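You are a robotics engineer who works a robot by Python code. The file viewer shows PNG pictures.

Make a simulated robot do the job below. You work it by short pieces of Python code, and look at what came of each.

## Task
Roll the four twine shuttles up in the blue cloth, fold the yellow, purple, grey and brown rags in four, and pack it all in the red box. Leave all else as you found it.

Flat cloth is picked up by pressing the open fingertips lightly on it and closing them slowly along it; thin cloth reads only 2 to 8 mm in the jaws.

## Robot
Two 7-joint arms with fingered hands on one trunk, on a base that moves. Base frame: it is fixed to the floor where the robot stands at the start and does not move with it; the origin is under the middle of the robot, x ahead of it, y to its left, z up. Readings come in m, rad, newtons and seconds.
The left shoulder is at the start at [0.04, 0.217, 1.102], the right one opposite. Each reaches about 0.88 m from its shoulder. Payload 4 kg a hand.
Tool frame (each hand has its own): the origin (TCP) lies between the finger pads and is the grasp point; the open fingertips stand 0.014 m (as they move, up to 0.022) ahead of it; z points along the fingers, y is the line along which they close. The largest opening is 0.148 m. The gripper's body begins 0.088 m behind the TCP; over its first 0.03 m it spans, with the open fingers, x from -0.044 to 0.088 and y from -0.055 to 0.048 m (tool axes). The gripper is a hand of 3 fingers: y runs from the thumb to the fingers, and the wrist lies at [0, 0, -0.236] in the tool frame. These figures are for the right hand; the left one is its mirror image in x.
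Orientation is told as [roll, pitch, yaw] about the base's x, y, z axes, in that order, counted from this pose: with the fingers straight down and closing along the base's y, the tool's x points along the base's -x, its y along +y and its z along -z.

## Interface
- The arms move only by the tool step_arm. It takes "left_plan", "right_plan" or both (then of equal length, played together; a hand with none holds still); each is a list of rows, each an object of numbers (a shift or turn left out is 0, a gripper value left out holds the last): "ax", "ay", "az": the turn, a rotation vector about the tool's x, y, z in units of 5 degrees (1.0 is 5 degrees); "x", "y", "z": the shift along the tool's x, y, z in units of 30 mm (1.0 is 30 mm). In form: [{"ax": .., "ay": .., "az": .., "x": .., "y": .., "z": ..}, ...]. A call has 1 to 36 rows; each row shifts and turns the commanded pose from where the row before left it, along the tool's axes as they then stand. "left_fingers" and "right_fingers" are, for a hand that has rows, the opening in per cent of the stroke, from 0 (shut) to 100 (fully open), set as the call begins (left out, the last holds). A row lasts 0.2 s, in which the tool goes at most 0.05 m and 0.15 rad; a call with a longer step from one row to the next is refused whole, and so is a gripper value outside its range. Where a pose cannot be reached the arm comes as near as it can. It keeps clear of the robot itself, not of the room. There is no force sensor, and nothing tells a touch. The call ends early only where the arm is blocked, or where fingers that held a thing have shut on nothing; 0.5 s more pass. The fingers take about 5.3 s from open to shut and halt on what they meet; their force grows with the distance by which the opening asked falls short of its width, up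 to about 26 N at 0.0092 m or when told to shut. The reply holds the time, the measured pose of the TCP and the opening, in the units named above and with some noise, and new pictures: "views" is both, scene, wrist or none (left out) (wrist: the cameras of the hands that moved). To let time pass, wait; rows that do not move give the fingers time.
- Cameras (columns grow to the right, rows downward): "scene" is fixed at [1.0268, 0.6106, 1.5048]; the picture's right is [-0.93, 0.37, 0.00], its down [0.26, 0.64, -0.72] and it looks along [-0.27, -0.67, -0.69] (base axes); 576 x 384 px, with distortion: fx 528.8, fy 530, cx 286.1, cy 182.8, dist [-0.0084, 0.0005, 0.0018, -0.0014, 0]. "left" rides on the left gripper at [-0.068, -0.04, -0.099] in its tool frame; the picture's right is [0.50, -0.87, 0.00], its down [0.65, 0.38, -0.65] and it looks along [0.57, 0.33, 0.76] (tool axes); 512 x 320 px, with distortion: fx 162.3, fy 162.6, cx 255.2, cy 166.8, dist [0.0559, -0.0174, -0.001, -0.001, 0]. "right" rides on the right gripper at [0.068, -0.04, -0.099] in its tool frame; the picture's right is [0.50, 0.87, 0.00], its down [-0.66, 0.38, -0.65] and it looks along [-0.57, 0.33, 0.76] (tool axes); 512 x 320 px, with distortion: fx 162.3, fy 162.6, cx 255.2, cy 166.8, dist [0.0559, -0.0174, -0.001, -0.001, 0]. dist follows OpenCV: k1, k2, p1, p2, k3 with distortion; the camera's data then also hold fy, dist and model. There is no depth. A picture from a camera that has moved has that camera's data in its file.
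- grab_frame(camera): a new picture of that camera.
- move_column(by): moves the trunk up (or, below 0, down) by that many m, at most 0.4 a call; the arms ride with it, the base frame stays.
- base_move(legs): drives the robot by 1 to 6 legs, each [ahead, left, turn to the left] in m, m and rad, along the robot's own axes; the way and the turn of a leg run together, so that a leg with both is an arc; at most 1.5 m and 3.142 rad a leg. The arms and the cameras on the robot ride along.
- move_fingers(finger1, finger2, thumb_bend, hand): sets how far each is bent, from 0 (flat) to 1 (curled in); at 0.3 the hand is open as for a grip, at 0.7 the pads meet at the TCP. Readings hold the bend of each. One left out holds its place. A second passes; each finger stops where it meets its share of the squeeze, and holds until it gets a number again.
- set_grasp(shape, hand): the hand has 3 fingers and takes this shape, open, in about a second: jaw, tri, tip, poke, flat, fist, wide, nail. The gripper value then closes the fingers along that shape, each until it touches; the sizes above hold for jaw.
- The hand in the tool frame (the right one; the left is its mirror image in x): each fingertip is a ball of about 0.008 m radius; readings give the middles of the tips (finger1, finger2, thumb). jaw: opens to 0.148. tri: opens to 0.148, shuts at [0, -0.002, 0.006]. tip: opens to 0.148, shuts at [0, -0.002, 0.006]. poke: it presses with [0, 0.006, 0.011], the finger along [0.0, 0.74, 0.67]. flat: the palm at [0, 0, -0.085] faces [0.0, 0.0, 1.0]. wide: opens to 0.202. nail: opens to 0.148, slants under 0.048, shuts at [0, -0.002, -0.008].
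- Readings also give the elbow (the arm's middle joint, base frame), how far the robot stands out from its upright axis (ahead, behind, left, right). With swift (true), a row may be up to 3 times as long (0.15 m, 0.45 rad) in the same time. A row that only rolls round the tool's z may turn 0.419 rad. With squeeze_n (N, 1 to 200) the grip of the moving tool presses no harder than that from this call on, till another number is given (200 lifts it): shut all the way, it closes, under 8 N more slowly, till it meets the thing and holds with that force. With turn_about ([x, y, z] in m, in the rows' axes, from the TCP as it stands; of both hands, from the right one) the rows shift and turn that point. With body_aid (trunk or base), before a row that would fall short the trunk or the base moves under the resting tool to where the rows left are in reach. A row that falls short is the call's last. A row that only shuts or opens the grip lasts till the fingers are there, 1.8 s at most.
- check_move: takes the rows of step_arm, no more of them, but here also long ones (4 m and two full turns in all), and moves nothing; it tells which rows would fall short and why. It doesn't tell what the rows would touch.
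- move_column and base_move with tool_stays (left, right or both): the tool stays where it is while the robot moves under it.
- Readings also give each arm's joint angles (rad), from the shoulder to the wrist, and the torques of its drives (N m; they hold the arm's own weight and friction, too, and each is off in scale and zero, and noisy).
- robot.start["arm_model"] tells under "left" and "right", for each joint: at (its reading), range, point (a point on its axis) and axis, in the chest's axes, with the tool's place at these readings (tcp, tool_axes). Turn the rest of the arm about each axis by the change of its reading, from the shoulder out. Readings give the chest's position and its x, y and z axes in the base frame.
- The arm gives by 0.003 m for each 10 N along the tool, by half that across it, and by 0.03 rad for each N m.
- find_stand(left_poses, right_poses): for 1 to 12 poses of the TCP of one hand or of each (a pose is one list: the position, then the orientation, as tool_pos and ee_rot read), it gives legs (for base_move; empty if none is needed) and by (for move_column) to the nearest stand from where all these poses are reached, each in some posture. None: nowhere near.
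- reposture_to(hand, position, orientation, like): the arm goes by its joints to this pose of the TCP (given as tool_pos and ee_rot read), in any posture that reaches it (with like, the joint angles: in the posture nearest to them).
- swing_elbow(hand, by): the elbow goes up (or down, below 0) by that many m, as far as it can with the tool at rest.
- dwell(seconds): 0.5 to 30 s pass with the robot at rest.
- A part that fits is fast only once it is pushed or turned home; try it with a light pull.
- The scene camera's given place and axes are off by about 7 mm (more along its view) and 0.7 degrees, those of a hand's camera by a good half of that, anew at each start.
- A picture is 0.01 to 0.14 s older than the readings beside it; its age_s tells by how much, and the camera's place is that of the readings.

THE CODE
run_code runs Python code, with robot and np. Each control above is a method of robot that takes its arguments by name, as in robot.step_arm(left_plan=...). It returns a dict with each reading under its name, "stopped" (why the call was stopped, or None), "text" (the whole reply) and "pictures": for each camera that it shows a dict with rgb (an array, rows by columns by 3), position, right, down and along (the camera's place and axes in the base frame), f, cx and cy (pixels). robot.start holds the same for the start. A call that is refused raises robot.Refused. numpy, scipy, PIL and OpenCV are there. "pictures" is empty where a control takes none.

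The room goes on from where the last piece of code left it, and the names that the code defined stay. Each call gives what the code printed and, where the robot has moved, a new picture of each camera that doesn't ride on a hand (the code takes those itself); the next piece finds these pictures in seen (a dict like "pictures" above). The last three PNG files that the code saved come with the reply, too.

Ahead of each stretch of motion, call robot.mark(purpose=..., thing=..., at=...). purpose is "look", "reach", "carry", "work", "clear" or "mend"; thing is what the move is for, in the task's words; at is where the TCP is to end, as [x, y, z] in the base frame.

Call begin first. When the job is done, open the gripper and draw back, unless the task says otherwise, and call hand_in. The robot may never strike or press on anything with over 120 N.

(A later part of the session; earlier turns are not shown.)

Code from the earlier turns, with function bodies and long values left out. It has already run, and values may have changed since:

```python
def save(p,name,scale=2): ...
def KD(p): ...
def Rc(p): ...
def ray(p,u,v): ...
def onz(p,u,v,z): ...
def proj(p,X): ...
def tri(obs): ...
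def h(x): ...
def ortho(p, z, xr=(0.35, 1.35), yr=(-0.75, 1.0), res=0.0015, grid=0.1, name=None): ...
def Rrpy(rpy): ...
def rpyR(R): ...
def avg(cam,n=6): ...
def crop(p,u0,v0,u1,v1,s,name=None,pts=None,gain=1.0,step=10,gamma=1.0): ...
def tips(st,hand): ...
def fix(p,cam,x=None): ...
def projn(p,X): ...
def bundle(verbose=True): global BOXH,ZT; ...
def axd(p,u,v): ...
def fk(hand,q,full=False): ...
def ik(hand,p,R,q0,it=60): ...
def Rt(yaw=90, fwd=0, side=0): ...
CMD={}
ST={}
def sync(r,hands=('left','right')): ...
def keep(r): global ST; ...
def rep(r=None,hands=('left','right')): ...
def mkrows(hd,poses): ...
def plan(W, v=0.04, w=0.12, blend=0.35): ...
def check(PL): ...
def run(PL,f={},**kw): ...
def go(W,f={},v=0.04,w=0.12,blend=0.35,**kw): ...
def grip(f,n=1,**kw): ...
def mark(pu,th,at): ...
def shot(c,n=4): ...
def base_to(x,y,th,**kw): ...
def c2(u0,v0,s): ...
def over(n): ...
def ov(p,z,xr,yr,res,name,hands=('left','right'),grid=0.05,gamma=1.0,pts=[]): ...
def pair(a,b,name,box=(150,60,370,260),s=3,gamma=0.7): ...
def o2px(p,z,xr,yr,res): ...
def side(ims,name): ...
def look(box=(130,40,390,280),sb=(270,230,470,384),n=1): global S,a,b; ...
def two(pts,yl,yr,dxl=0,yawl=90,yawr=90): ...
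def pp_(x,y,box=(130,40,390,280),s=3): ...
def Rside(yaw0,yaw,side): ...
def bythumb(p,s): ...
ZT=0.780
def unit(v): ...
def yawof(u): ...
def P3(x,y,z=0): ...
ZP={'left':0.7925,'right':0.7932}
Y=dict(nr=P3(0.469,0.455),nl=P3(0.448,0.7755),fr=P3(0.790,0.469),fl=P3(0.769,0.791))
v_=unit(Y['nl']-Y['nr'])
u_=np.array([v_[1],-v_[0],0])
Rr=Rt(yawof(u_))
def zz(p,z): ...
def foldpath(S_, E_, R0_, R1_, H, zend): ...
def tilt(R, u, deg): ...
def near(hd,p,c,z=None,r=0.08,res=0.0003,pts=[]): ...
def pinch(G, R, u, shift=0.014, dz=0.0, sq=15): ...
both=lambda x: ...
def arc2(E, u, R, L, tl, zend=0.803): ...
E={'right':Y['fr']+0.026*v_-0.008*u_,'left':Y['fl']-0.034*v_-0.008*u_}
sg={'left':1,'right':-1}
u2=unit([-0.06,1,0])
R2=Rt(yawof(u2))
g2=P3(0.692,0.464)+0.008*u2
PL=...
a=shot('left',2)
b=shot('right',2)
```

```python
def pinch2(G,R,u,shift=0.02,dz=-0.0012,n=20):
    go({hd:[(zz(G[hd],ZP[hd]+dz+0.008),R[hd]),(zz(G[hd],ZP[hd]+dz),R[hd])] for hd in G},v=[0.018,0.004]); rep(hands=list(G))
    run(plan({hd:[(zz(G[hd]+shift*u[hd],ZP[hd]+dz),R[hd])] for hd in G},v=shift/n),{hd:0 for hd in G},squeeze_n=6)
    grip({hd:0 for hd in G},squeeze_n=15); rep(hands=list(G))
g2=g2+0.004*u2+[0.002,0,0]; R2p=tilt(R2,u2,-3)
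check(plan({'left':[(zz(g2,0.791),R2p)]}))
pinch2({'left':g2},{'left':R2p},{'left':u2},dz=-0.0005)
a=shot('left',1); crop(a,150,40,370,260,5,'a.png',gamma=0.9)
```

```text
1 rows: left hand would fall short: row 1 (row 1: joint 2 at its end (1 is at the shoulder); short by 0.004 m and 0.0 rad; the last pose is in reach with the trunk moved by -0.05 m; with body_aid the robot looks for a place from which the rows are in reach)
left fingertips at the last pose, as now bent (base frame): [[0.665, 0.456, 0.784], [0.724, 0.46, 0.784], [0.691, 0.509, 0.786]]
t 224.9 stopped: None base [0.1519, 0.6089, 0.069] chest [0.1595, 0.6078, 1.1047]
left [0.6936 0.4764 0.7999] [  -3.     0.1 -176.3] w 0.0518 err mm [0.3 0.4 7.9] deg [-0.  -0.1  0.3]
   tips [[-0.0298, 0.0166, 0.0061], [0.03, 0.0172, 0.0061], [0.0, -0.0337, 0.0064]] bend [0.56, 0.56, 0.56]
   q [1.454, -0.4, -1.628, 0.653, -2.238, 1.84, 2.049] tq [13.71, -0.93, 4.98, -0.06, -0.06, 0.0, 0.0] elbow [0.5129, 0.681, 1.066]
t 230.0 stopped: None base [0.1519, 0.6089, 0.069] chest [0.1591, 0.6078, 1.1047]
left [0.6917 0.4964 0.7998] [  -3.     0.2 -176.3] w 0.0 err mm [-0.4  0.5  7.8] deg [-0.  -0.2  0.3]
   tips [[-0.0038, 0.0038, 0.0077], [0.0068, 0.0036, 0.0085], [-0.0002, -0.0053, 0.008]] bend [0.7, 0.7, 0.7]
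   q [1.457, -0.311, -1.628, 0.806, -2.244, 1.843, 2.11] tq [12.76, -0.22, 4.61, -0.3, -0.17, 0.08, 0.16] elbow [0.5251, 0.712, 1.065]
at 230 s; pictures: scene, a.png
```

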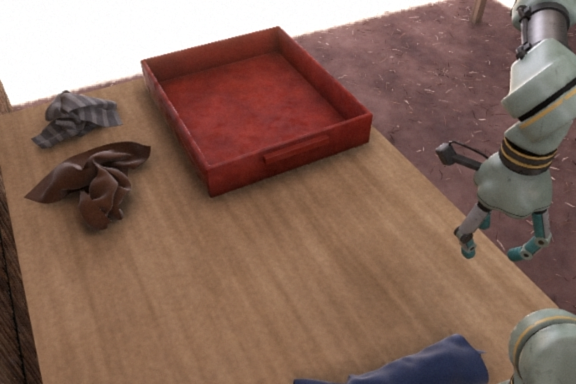

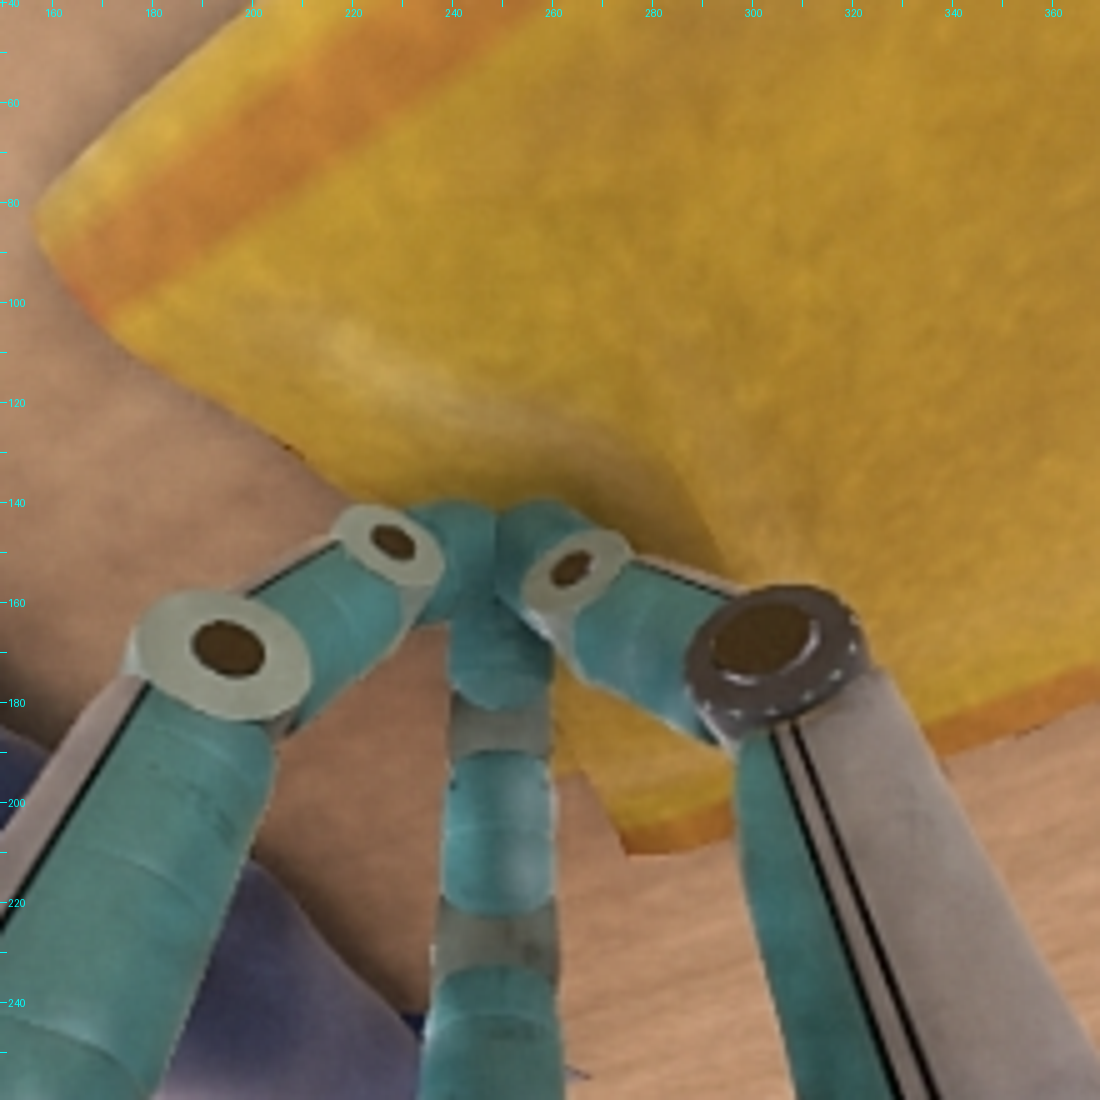

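```python
print(ST['text'][:300]); print([k for k in ST.keys()])
sync(ST)
def run(PL,f={},**kw):
    n=len(next(iter(PL.values())))
    for i in range(0,n,36):
        a={hd+'_plan':mkrows(hd,ps[i:i+36]) for hd,ps in PL.items()}
        c=robot.check_move(**a)
        if 'every row is in reach' not in c['text'] and not kw.get('body_aid'): print(c['text']); raise RuntimeError('not in reach, nothing moved')
        for hd,x in f.items(): a[hd+'_fingers']=float(x)
        r=keep(robot.step_arm(**a,**kw))
        for hd,ps in PL.items(): CMD[hd]=ps[i:i+36][-1]
        bad=[hd for hd in PL if np.linalg.norm(np.array(r[hd+'_tool_pos'])-CMD[hd][0])>0.012]
        if r['stopped'] or bad or 'short' in r['text']:
            print('STOPPED',r['text']); sync(r,PL.keys()); raise RuntimeError('stopped')
    return r
def column(by,**kw):
    r=keep(robot.move_column(by=by,**kw)); sync(r); return r
mark('mend','yellow rag',zz(g2,0.81))
go({'left':[(CMD['left'][0]+[0,0,0.012],None),(zz(g2+0.006*u2,0.818),R2p)]},{'left':36},v=0.005)
column(-0.05,tool_stays='both'); rep()
check(plan({'left':[(zz(g2,0.791),R2p)]}))
a=shot('left',2); side([near('left',a,g2,z=ZT+0.003,r=0.11)],'a.png')
```

```text
clock: 230.0
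left_tool_pos: [0.6917, 0.4964, 0.7998]
left_ee_rot: [-0.052, 0.003, -3.077]
left_gripper_width: 0.0
left_shape: jaw
left_bend: [0.7, 0.7, 0.7]
left_fingertips: [[-0.0038, 0.0038, 0.0077], [0.0068, 0.0036, 0.0085], [-0.0002, -0.0053, 0.008]]
left_joint angles: [1.457, -0.311, -1.628, 0.
['stopped', 'text', 'clock', 'left_tool_pos', 'left_ee_rot', 'left_gripper_width', 'left_shape', 'left_bend', 'left_fingertips', 'left_joint angles', 'left_joint torques', 'left_elbow', 'right_tool_pos', 'right_ee_rot', 'right_gripper_width', 'right_shape', 'right_bend', 'right_fingertips', 'right_joint angles', 'right_joint torques', 'right_elbow', "left joints allow a turn about the tool's z of", 'trunk travel left (down, up)', 'robot x, y, heading', 'stands out', 'chest position', 'chest axes', 'pictures']
t 234.3 stopped: None base [0.1519, 0.6089, 0.069] chest [0.1593, 0.6079, 1.0574]
left [0.6933 0.4819 0.8177] [  -3.     0.2 -176.4] w 0.0536 err mm [0. 0. 0.] deg [0. 0. 0.]
   tips [[-0.0303, 0.0172, 0.0059], [0.0299, 0.0166, 0.0062], [-0.0004, -0.0349, 0.0057]] bend [0.56, 0.56, 0.55]
   q [1.581, -0.358, -1.606, 0.745, -2.197, 1.943, 2.039] tq [14.0, 0.13, 4.97, -0.62, 0.02, -0.09, 0.07] elbow [0.521, 0.695, 1.061]
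right [0.5789 0.2788 0.929 ] [-0.1 -0.1 93.8] w 0.0522 err mm [0. 0. 0.] deg [0. 0. 0.]
   tips [[0.0303, 0.0167, 0.0064], [-0.0301, 0.0171, 0.0059], [-0.0002, -0.0355, 0.0064]] bend [0.56, 0.56, 0.56]
   q [2.311, 1.134, -2.143, 2.028, -1.862, 1.871, 0.208] tq [10.61, -6.7, 6.75, -0.65, 0.05, 0.05, -0.1] elbow [0.372, 0.087, 1.166]
1 rows: every row is in reach
left fingertips at the last pose, as now bent (base frame): [[0.664, 0.458, 0.784], [0.724, 0.461, 0.783], [0.691, 0.512, 0.786]]
at 234 s; pictures: scene, a.png
```

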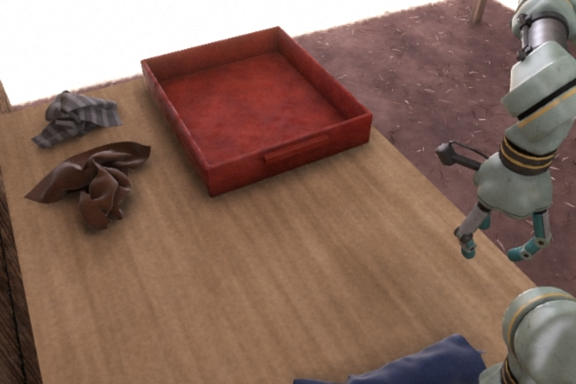

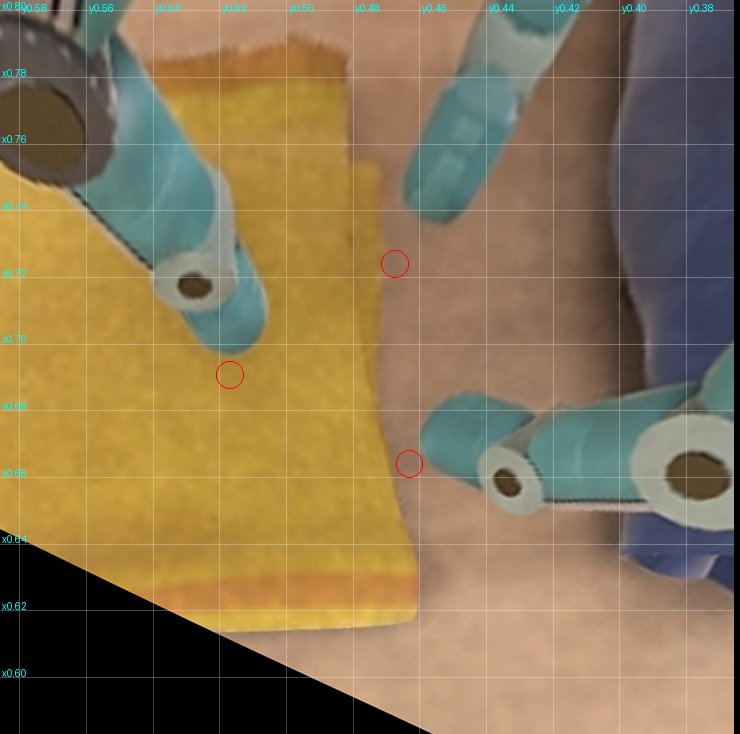

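```python
g2=g2+0.002*u2
mark('reach','yellow rag',zz(g2,0.793))
pinch2({'left':g2},{'left':R2p},{'left':u2},dz=-0.0003,shift=0.016)
a=shot('left',1); crop(a,150,40,370,260,5,'a.png',gamma=0.9)
```

```text
t 235.3 stopped: None base [0.1519, 0.6089, 0.069] chest [0.1583, 0.6082, 1.0575]
left [0.693  0.4777 0.796 ] [  -2.5    0.1 -176.7] w 0.0546 err mm [-0.2 -0.3  3.8] deg [-0.5 -0.1 -0.1]
   tips [[-0.0299, 0.0178, 0.005], [0.0299, 0.0166, 0.0062], [-0.0004, -0.0349, 0.0057]] bend [0.56, 0.56, 0.55]
   q [1.538, -0.374, -1.611, 0.716, -2.204, 1.899, 2.04] tq [10.71, 0.38, 3.65, 0.13, 0.05, 0.17, 0.18] elbow [0.519, 0.691, 1.046]
t 243.7 stopped: None base [0.1519, 0.6089, 0.069] chest [0.1584, 0.6083, 1.0574]
left [0.6913 0.4944 0.7953] [  -2.8   -0.1 -176.7] w 0.0024 err mm [-0.9  0.5  3.1] deg [-0.2  0.1 -0.1]
   tips [[0.0044, 0.0065, 0.0047], [0.0152, 0.0068, 0.0006], [-0.0001, -0.0031, 0.0044]] bend [0.73, 0.67, 0.7]
   q [1.538, -0.309, -1.613, 0.819, -2.206, 1.906, 2.077] tq [11.89, 0.38, 3.62, -0.86, -0.07, -0.09, 0.1] elbow [0.527, 0.713, 1.046]
at 244 s; pictures: scene, a.png
```

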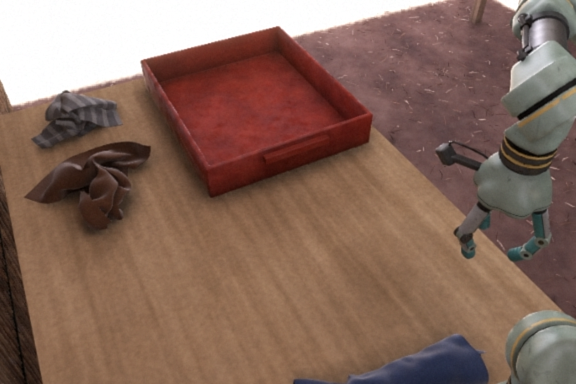

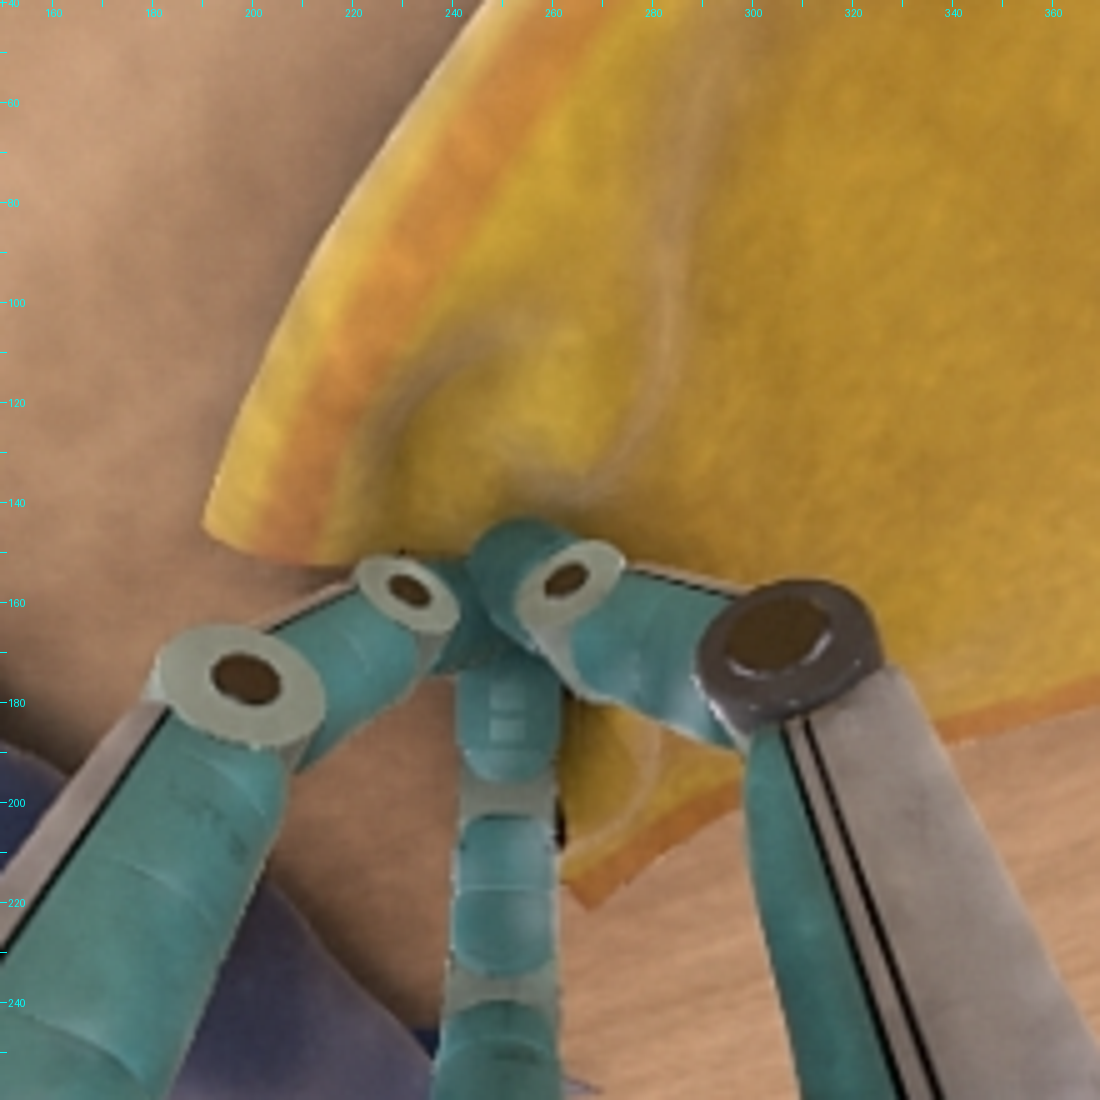

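```python
p0=CMD['left'][0]
mark('work','yellow rag',p0+[0,0.015,0.04])
go({'left':[(p0+[0,0,0.012],R2p),(p0+0.012*u2+[0,0,0.04],R2)]},v=[0.006,0.012]); rep(hands=['left'])
a=shot('left',1); b=shot('right',1); side([crop(a,150,40,370,260,4,gamma=0.9),crop(b,60,100,260,280,4,gamma=0.9)],'a.png')
```

```text
STOPPED clock: 245.4
left_tool_pos: [0.6907, 0.5069, 0.8325]
left_ee_rot: [-0.002, -0.002, -3.084]
left_gripper_width: 0.0
left_shape: jaw
left_bend: [0.71, 0.65, 0.7]
left_fingertips: [[-0.0001, 0.0062, 0.0053], [0.0153, 0.0076, 0.0055], [0.0001, -0.0062, 0.0074]]
left_joint angles: [1.595, -0.218, -1.564, 0.96, -2.18, 1.93, 2.114]
left_joint torques: [14.61, 0.66, 6.52, -0.09, -0.04, -0.06, 0.15]
left_elbow: [0.536, 0.744, 1.067]
right_tool_pos: [0.5791, 0.2783, 0.9288]
right_ee_rot: [-0.002, -0.002, 1.637]
right_gripper_width: 0.0522
right_shape: jaw
right_bend: [0.56, 0.56, 0.56]
right_fingertips: [[0.0303, 0.0167, 0.0064], [-0.0301, 0.0171, 0.0059], [-0.0002, -0.0355, 0.0064]]
right_joint angles: [2.311, 1.136, -2.143, 2.028, -1.862, 1.871, 0.204]
right_joint torques: [11.03, -6.43, 6.77, -0.65, 0.08, -0.02, -0.05]
right_elbow: [0.372, 0.087, 1.1649]
left joints allow a turn about the tool's z of: [5.061, -1.047]
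trunk travel left (down, up): [-0.228, 0.278]
robot x, y, heading: [0.1519, 0.6089, 0.069]
stands out: [0.59, 0.28, 0.28, 0.62]
chest position: [0.1593, 0.6081, 1.0573]
chest axes: [[0.9977, 0.0672, -0.0043], [-0.0672, 0.9977, 0.0024], [0.0045, -0.0021, 1.0]]
stopped in row 5 (left hand): the held thing left the tool; the commanded pose is now the measured one
Traceback (most recent call last):
  File "code75", line 3, in <module>
    go({'left':[(p0+[0,0,0.012],R2p),(p0+0.012*u2+[0,0,0.04],R2)]},v=[0.006,0.012]); rep(hands=['left'])
    ~~^^^^^^^^^^^^^^^^^^^^^^^^^^^^^^^^^^^^^^^^^^^^^^^^^^^^^^^^^^^^^^^^^^^^^^^^^^^^^
  File "code9", line 57, in go
    def go(W,f={},v=0.04,w=0.12,blend=0.35,**kw): return run(plan(W,v,w,blend),f,**kw)
                                                         ~~~^^^^^^^^^^^^^^^^^^^^^^^^^^
  File "code73", line 14, in run
    print('STOPPED',r['text']); sync(r,PL.keys()); raise RuntimeError('stopped')
                                                   ^^^^^^^^^^^^^^^^^^^^^^^^^^^^^
RuntimeError: stopped
at 245 s; pictures: scene
```

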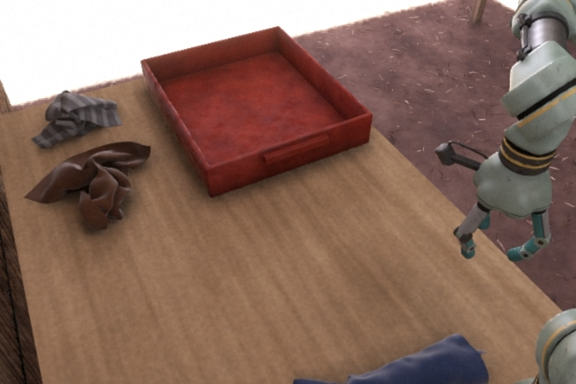

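```python
mark('mend','yellow rag',zz(g2,0.83))
go({'left':[(zz(g2+0.005*u2,0.832),R2)]},{'left':42},v=0.003); grip({'left':42})
a=shot('left',2); b=shot('right',2); side([crop(a,150,40,370,260,4,gamma=0.9),near('left',a,g2,z=ZT+0.003,r=0.11)],'a.png'); rep(hands=['left'])
```

```text
t 247.9 stopped: None base [0.1519, 0.6089, 0.069] chest [0.1593, 0.6079, 1.0573]
left [0.693  0.4829 0.8314] [  -0.1   -0.1 -176.7] w 0.0619 err mm [ 0.1 -0.1 -0.6] deg [ 0.1  0.1 -0.1]
   tips [[-0.0331, 0.0196, 0.0054], [0.0339, 0.0196, 0.0068], [0.0005, -0.0395, 0.0066]] bend [0.53, 0.53, 0.53]
   q [1.597, -0.307, -1.573, 0.824, -2.171, 1.923, 2.07] tq [14.13, 0.47, 6.13, -0.21, -0.04, -0.02, 0.13] elbow [0.527, 0.713, 1.067]
at 248 s; pictures: scene, a.png
```

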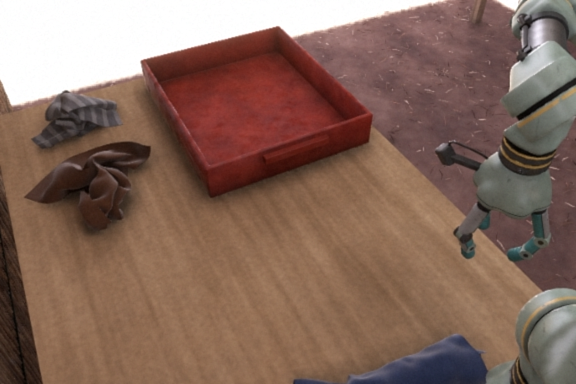

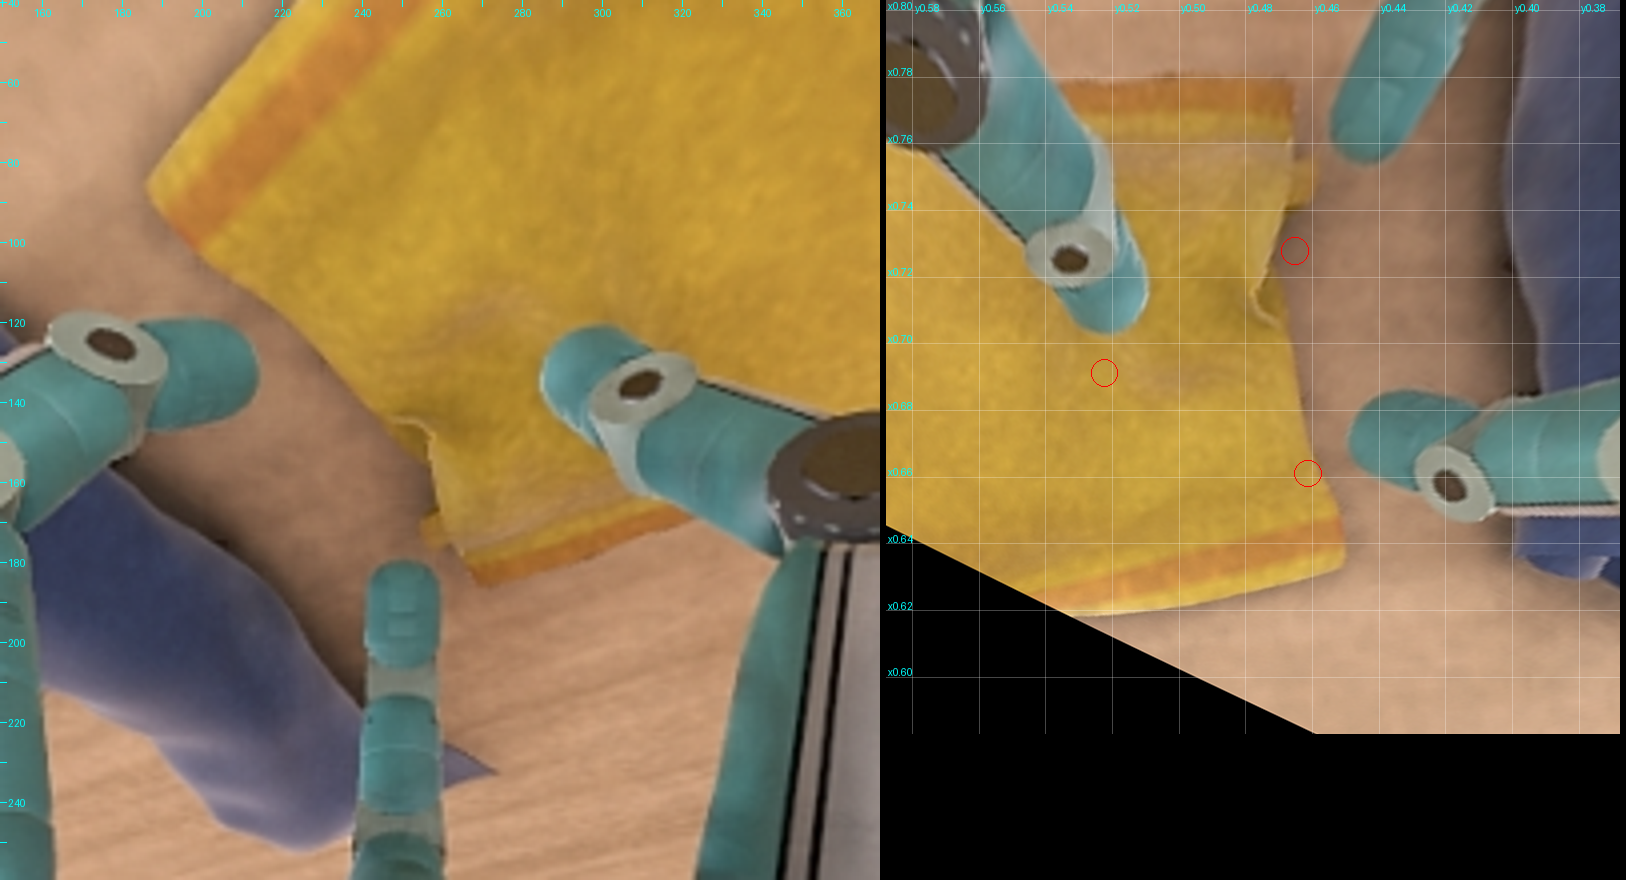

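```python
R2p=tilt(R2,u2,1.5); g2=P3(0.700,0.466)+0.002*u2
mark('mend','yellow rag',zz(g2,0.792))
go({'left':[(zz(g2,0.802),R2p),(zz(g2,0.7915),R2p)]},{'left':32},v=[0.012,0.003]); rep(hands=['left'])
a=shot('left',2); b=shot('right',2); side([crop(a,170,60,330,220,6,gamma=0.9),near('left',a,g2,z=ZT+0.001,r=0.08,res=0.0002)],'a.png')
```

```text
t 249.9 stopped: None base [0.1519, 0.6089, 0.069] chest [0.158, 0.6082, 1.0574]
left [0.7004 0.4686 0.7961] [   1.     0.2 -176.7] w 0.0483 err mm [0.5 0.6 4.6] deg [ 0.5 -0.1 -0.1]
   tips [[-0.0269, 0.0155, 0.005], [0.0272, 0.0162, 0.005], [0.0003, -0.0304, 0.0043]] bend [0.57, 0.57, 0.57]
   q [1.527, -0.374, -1.581, 0.684, -2.18, 1.843, 2.037] tq [9.82, -0.33, 3.05, 0.18, 0.16, -0.1, 0.1] elbow [0.519, 0.691, 1.043]
at 250 s; pictures: scene, a.png
```

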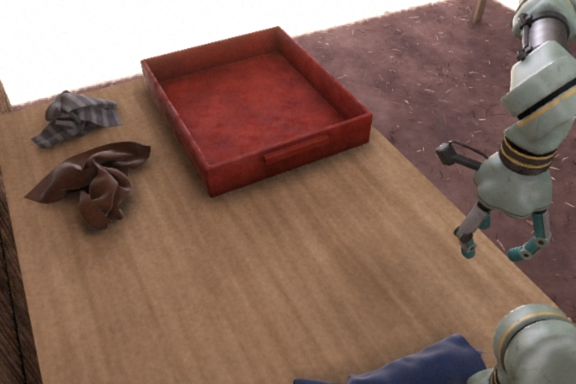

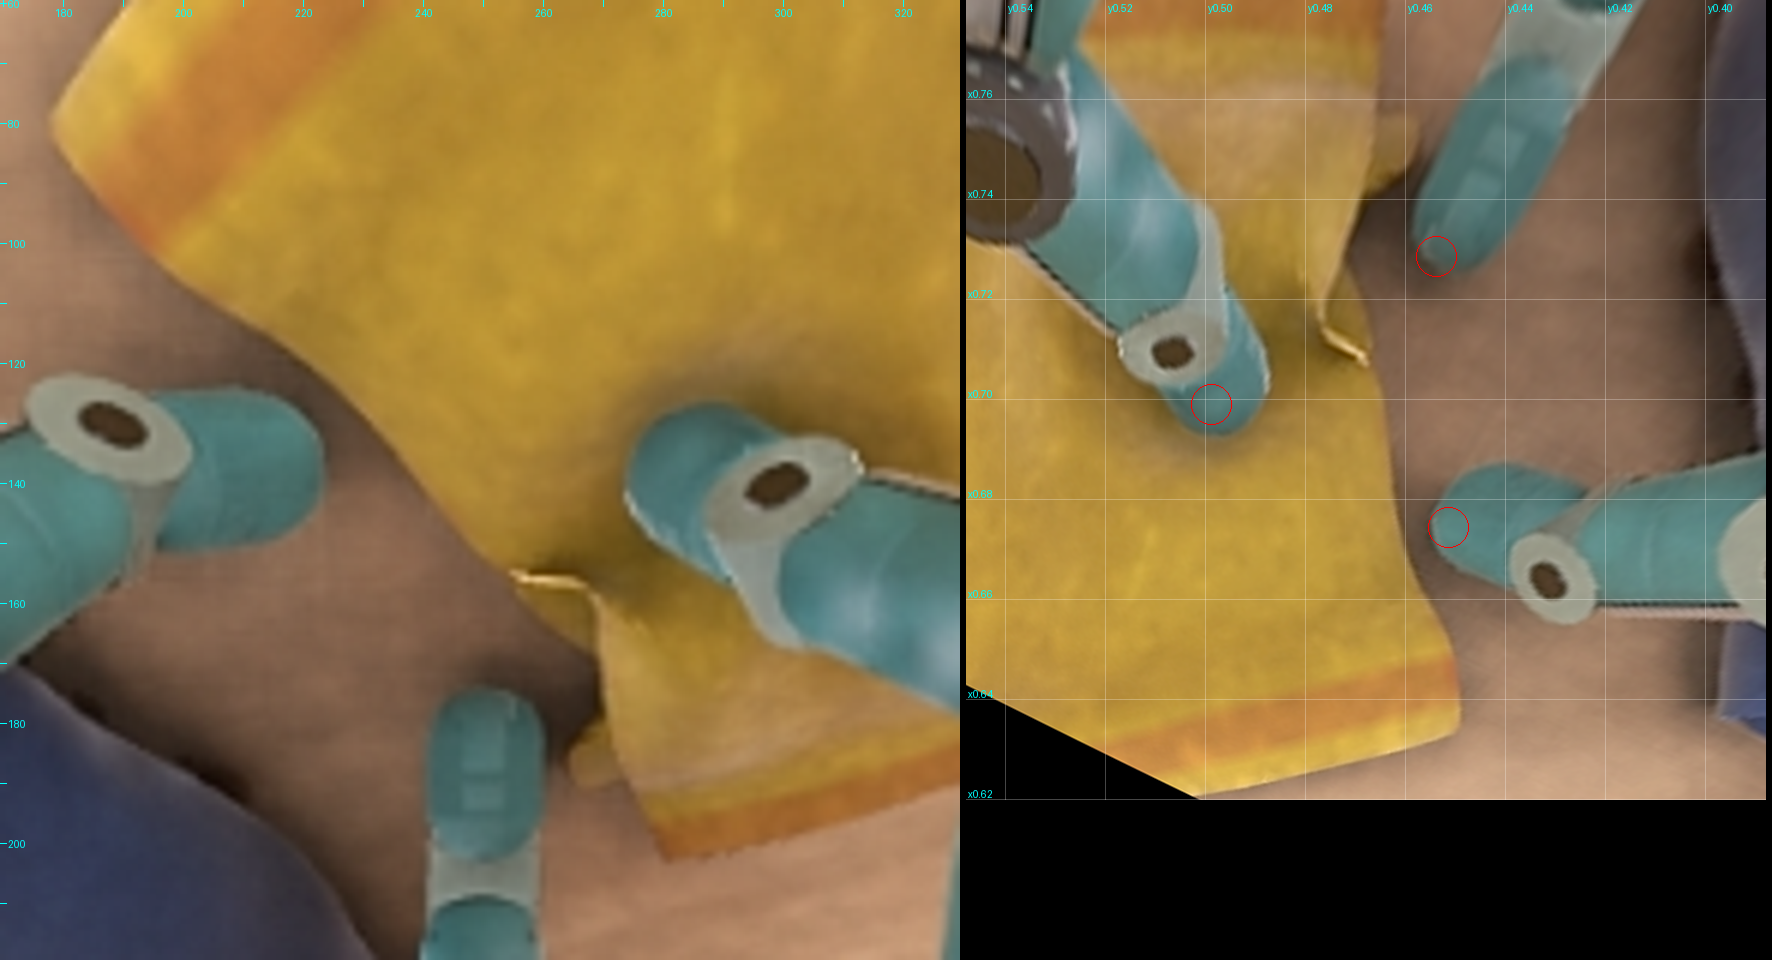

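```python
go({'left':[(zz(g2+0.004*u2,0.7918),R2p)]},{'left':16},v=0.0005,squeeze_n=6); rep(hands=['left'])
a=shot('left',1); A=crop(a,170,60,330,220,5,gamma=0.9)
go({'left':[(zz(g2+0.008*u2,0.7920),R2p)]},{'left':0},v=0.0005,squeeze_n=6); rep(hands=['left'])
a=shot('left',1); B=crop(a,170,60,330,220,5,gamma=0.9); side([A,B],'a.png')
```

```text
t 252.6 stopped: None base [0.1519, 0.6089, 0.069] chest [0.1587, 0.6079, 1.0574]
left [0.7002 0.4704 0.7945] [   1.4    0.2 -176.8] w 0.0213 err mm [ 0.6 -1.6  2.7] deg [ 0.1 -0.2 -0.2]
   tips [[-0.0123, 0.0076, 0.0037], [0.0134, 0.0084, 0.0048], [0.0002, -0.0138, 0.0031]] bend [0.67, 0.66, 0.64]
   q [1.522, -0.353, -1.576, 0.723, -2.18, 1.834, 2.056] tq [11.5, 0.99, 3.78, 0.3, 0.02, 0.18, 0.22] elbow [0.522, 0.697, 1.042]
t 254.6 stopped: None base [0.1519, 0.6088, 0.069] chest [0.1589, 0.6079, 1.0574]
left [0.6998 0.474  0.7938] [   1.5    0.1 -176.8] w 0.0182 err mm [ 0.4 -2.   1.8] deg [ 0.  -0.1 -0.2]
   tips [[-0.0086, 0.0061, 0.0031], [0.0108, 0.0065, 0.0039], [0.0001, -0.0114, 0.0027]] bend [0.7, 0.69, 0.65]
   q [1.52, -0.335, -1.576, 0.752, -2.182, 1.834, 2.068] tq [12.74, 0.69, 3.76, -0.24, -0.03, 0.16, 0.22] elbow [0.524, 0.703, 1.041]
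at 255 s; pictures: scene, a.png
```

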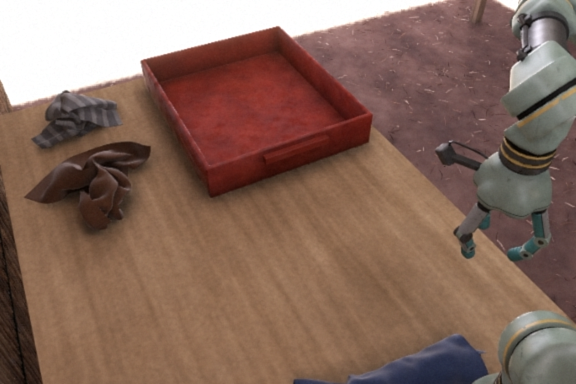

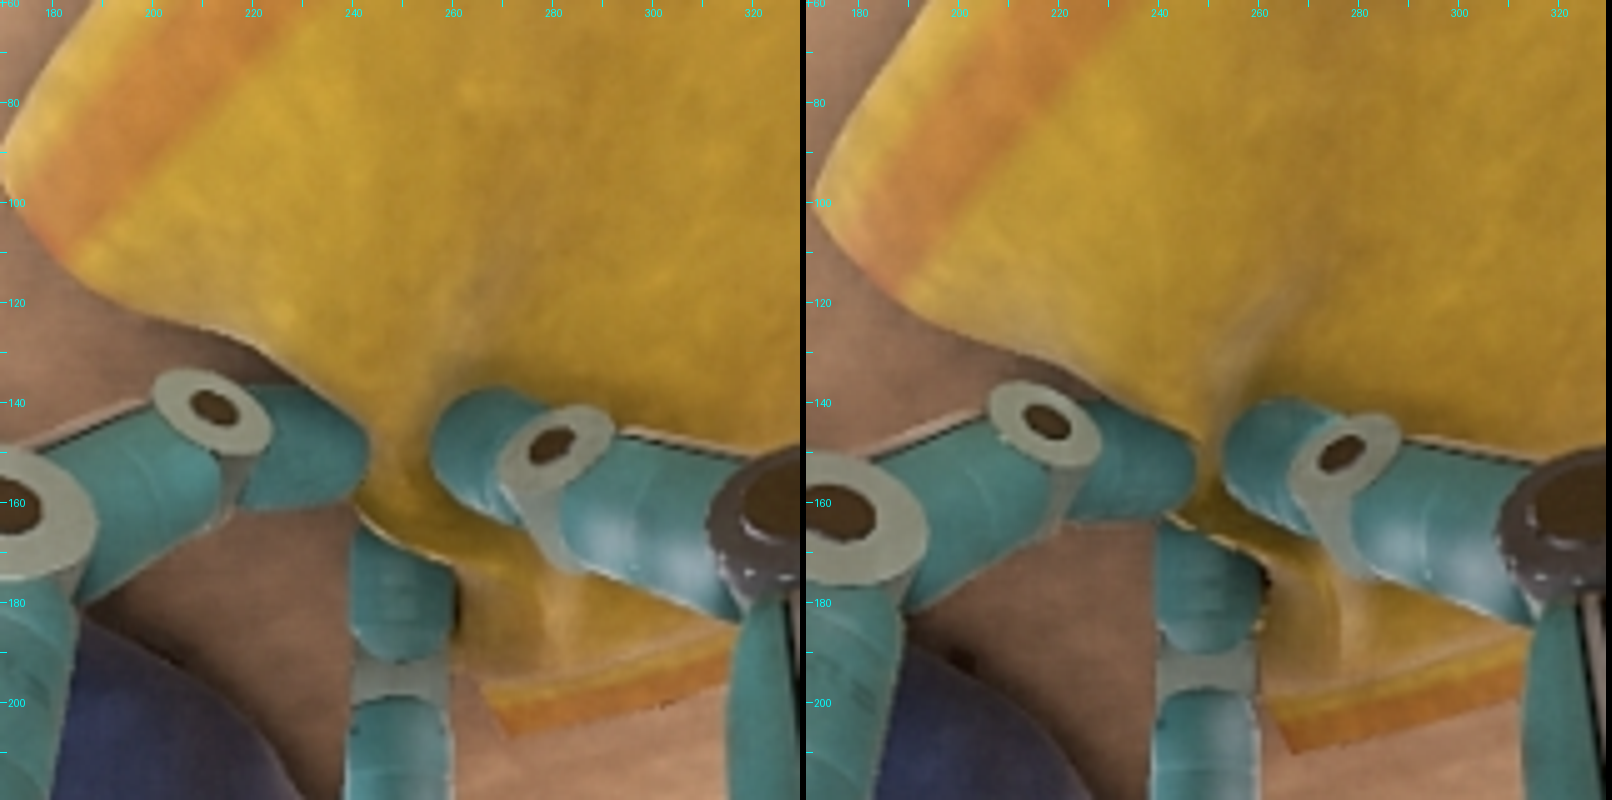

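```python
rep()
print(ST.keys())
a=shot('left',3); S=shot('scene',3)
crop(a,0,0,512,320,2,'a.png',gamma=0.7); save(S,'b.png',2)
ov(S,ZT+0.002,(0.4,1.0),(0.2,1.1),0.001,'c.png',gamma=0.8)
```

```text
t 254.6 stopped: None base [0.1519, 0.6088, 0.069] chest [0.1589, 0.6079, 1.0574]
left [0.6998 0.474  0.7938] [   1.5    0.1 -176.8] w 0.0182 err mm [ 0.4 -2.   1.8] deg [ 0.  -0.1 -0.2]
   tips [[-0.0086, 0.0061, 0.0031], [0.0108, 0.0065, 0.0039], [0.0001, -0.0114, 0.0027]] bend [0.7, 0.69, 0.65]
   q [1.52, -0.335, -1.576, 0.752, -2.182, 1.834, 2.068] tq [12.74, 0.69, 3.76, -0.24, -0.03, 0.16, 0.22] elbow [0.524, 0.703, 1.041]
right [0.5789 0.2783 0.9289] [-0.2 -0.1 93.8] w 0.0522 err mm [ 0.  -0.5 -0.1] deg [ 0.  -0.1 -0. ]
   tips [[0.0303, 0.0167, 0.0064], [-0.0301, 0.0171, 0.0059], [-0.0002, -0.0355, 0.0064]] bend [0.56, 0.56, 0.56]
   q [2.309, 1.134, -2.143, 2.026, -1.862, 1.871, 0.206] tq [11.35, -7.1, 7.05, -0.51, 0.07, 0.0, -0.03] elbow [0.372, 0.087, 1.1649]
dict_keys(['stopped', 'text', 'clock', 'left_tool_pos', 'left_ee_rot', 'left_gripper_width', 'left_shape', 'left_bend', 'left_fingertips', 'left_joint angles', 'left_joint torques', 'left_elbow', 'right_tool_pos', 'right_ee_rot', 'right_gripper_width', 'right_shape', 'right_bend', 'right_fingertips', 'right_joint angles', 'right_joint torques', 'right_elbow', "left joints allow a turn about the tool's z of", 'trunk travel left (down, up)', 'robot x, y, heading', 'stands out', 'chest position', 'chest axes', 'pictures'])
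at 255 s; pictures: a.png, b.png, c.png
```

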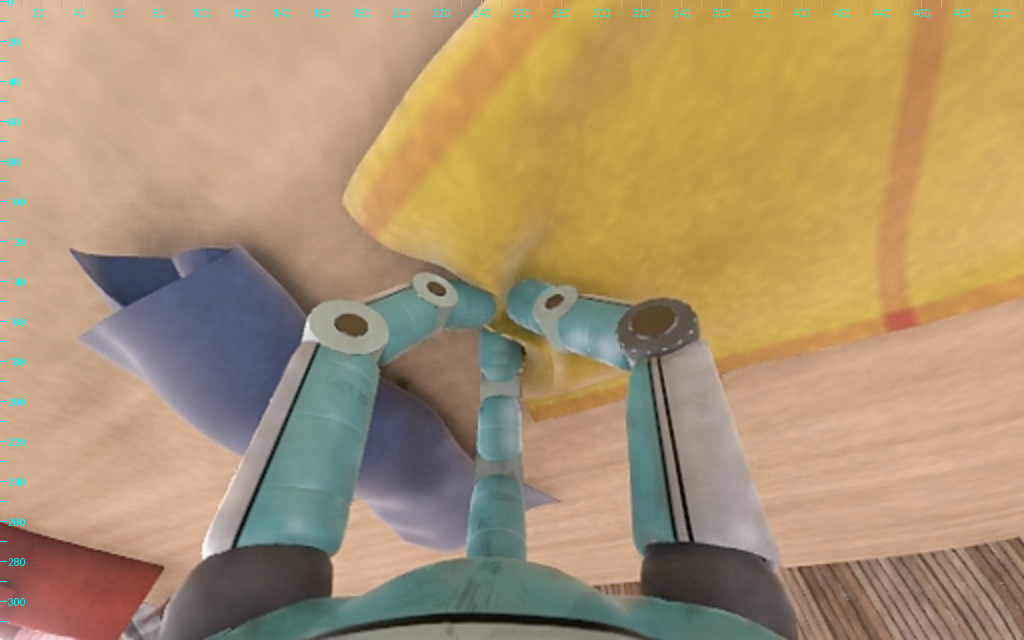

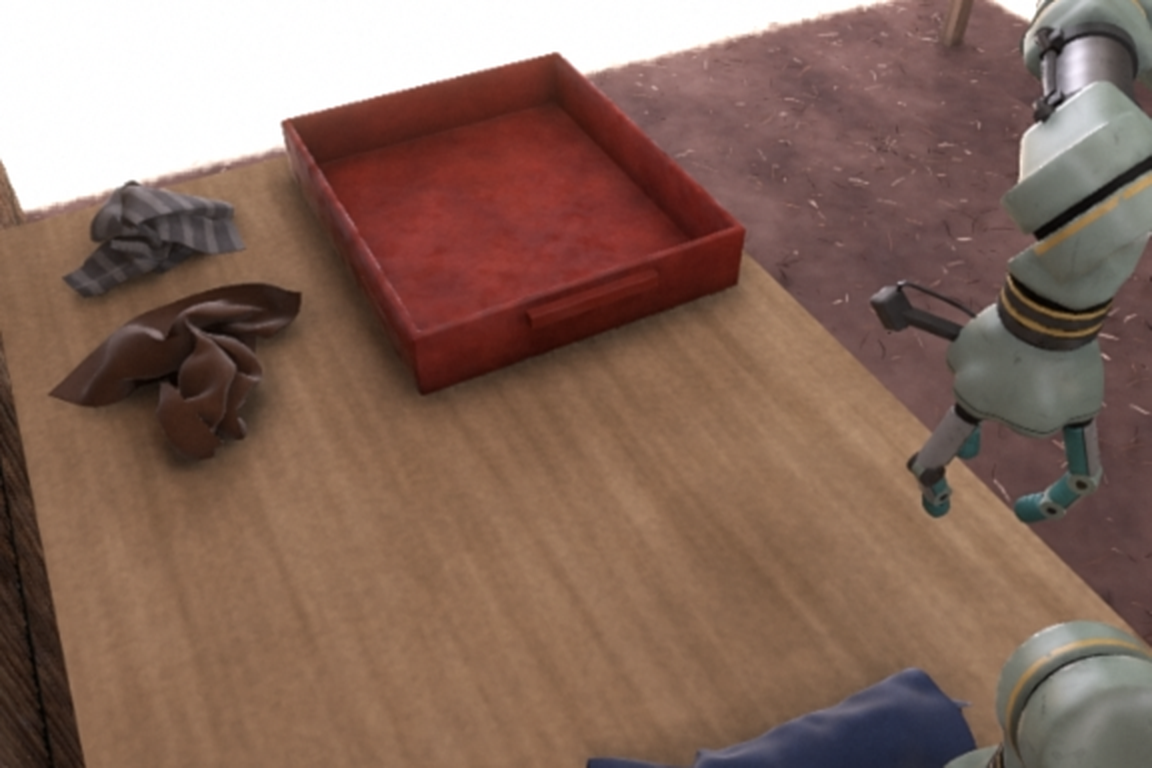

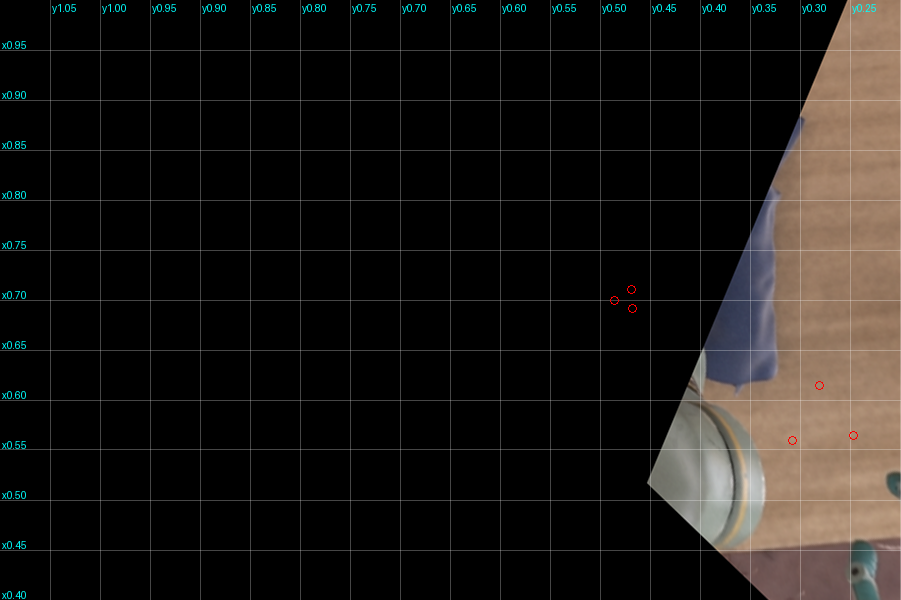

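```python
mark('work','yellow rag',[0.683,0.76,0.808])
grip({'left':0},squeeze_n=15)
p0=CMD['left'][0].copy()
go({'left':[(zz(p0+0.004*u2,0.806),R2p),(zz(p0+0.026*u2,0.838),R2p)]},v=0.015)
rep(hands=['left'])
a=shot('left',3); b=shot('right',3)
crop(a,0,0,512,320,2,'a.png',gamma=0.7); crop(b,0,0,512,320,2,'b.png',gamma=0.7)
ov(a,ZT+0.003,(0.55,0.87),(0.42,0.86),0.0005,'c.png',gamma=0.8)
```

```text
t 256.8 stopped: None base [0.1519, 0.6089, 0.069] chest [0.1593, 0.6082, 1.0573]
left [0.698  0.5009 0.8369] [   1.5    0.  -176.7] w 0.0161 err mm [ 0.2 -1.  -1.1] deg [ 0.   0.  -0.1]
   tips [[-0.0077, 0.0046, 0.0028], [0.0089, 0.0054, 0.0041], [0.0, -0.0098, 0.0031]] bend [0.71, 0.7, 0.66]
   q [1.6, -0.23, -1.557, 0.916, -2.155, 1.902, 2.096] tq [15.55, 0.61, 5.43, -0.83, 0.13, 0.03, 0.01] elbow [0.535, 0.74, 1.069]
at 257 s; pictures: scene, a.png, b.png, c.png
```

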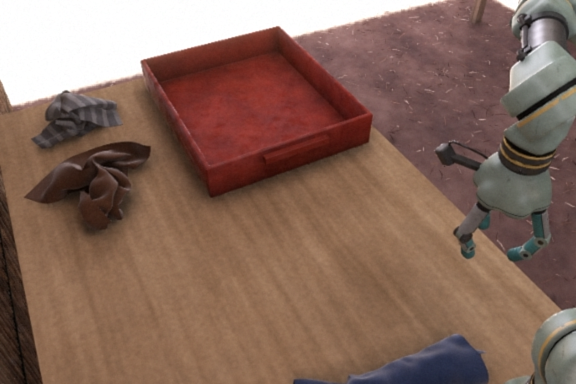

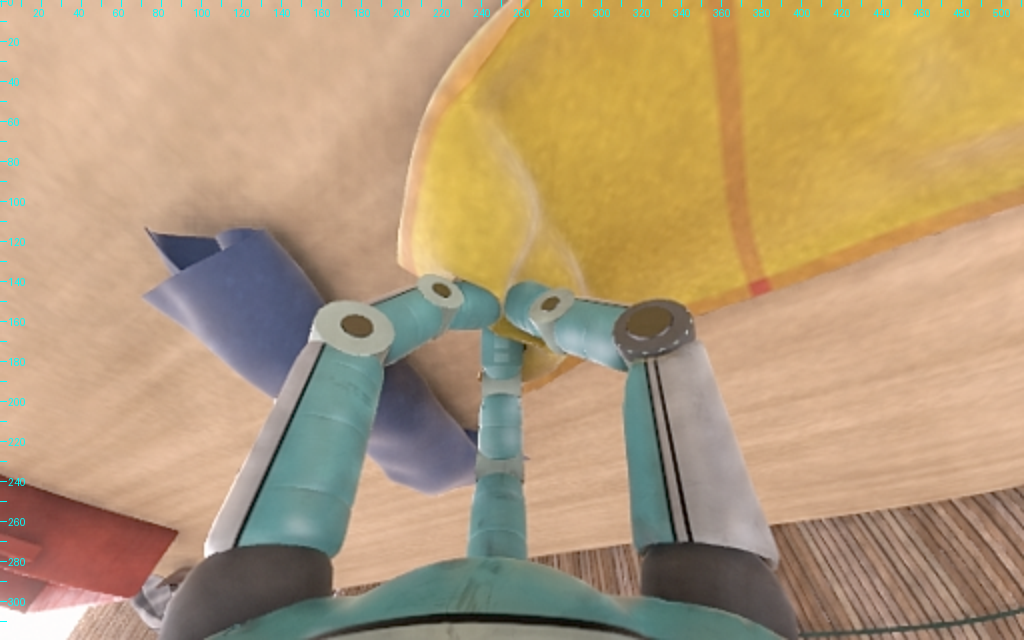

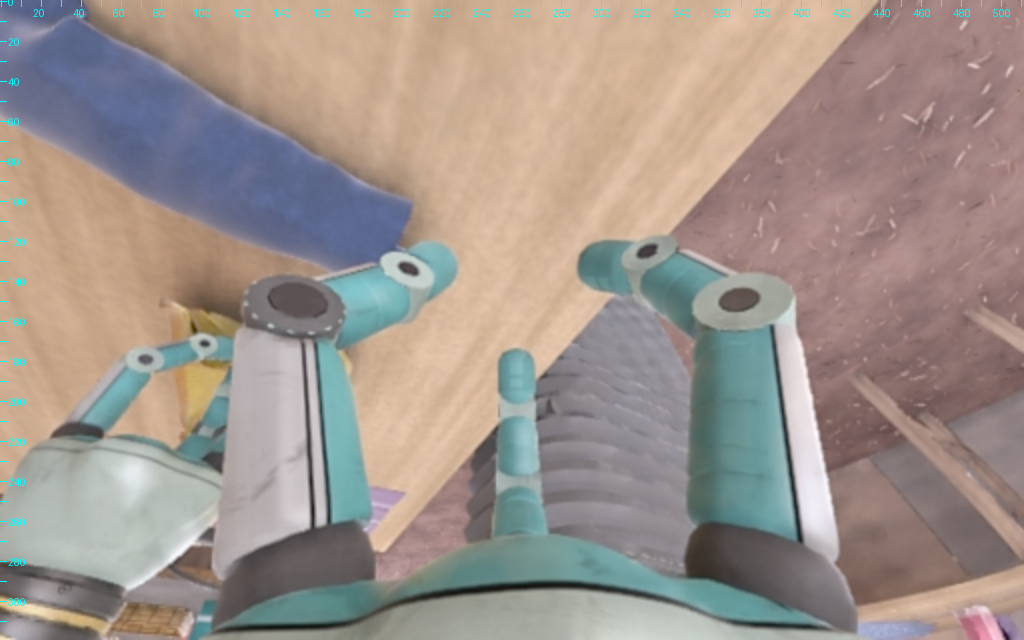

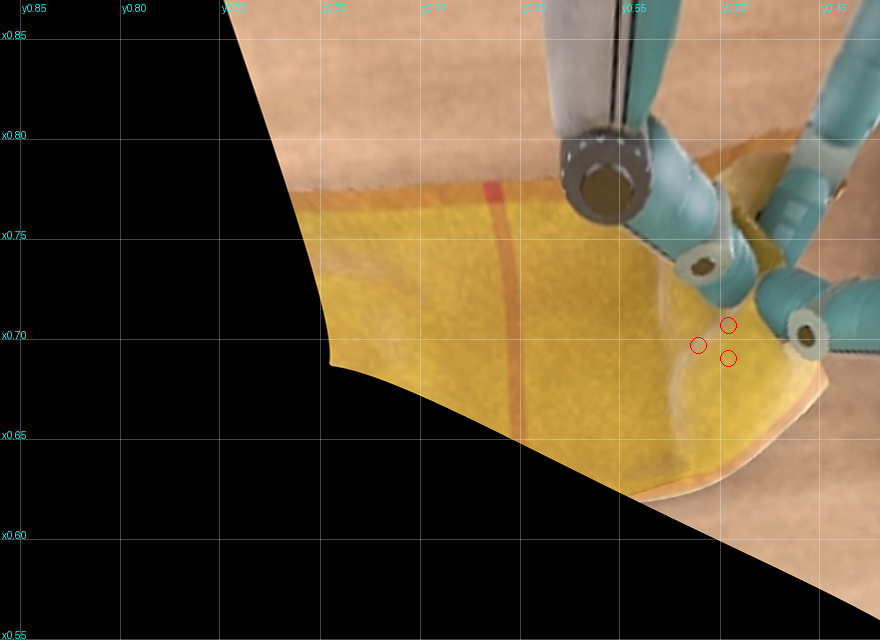

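```python
side([crop(b,40,120,200,280,5,gamma=0.8),crop(a,190,110,330,230,5,gamma=0.8)],'a.png')
ov(b,ZT+0.002,(0.55,0.9),(0.3,0.7),0.0005,'b.png',gamma=0.8)
```

```text
at 257 s; pictures: a.png, b.png
```

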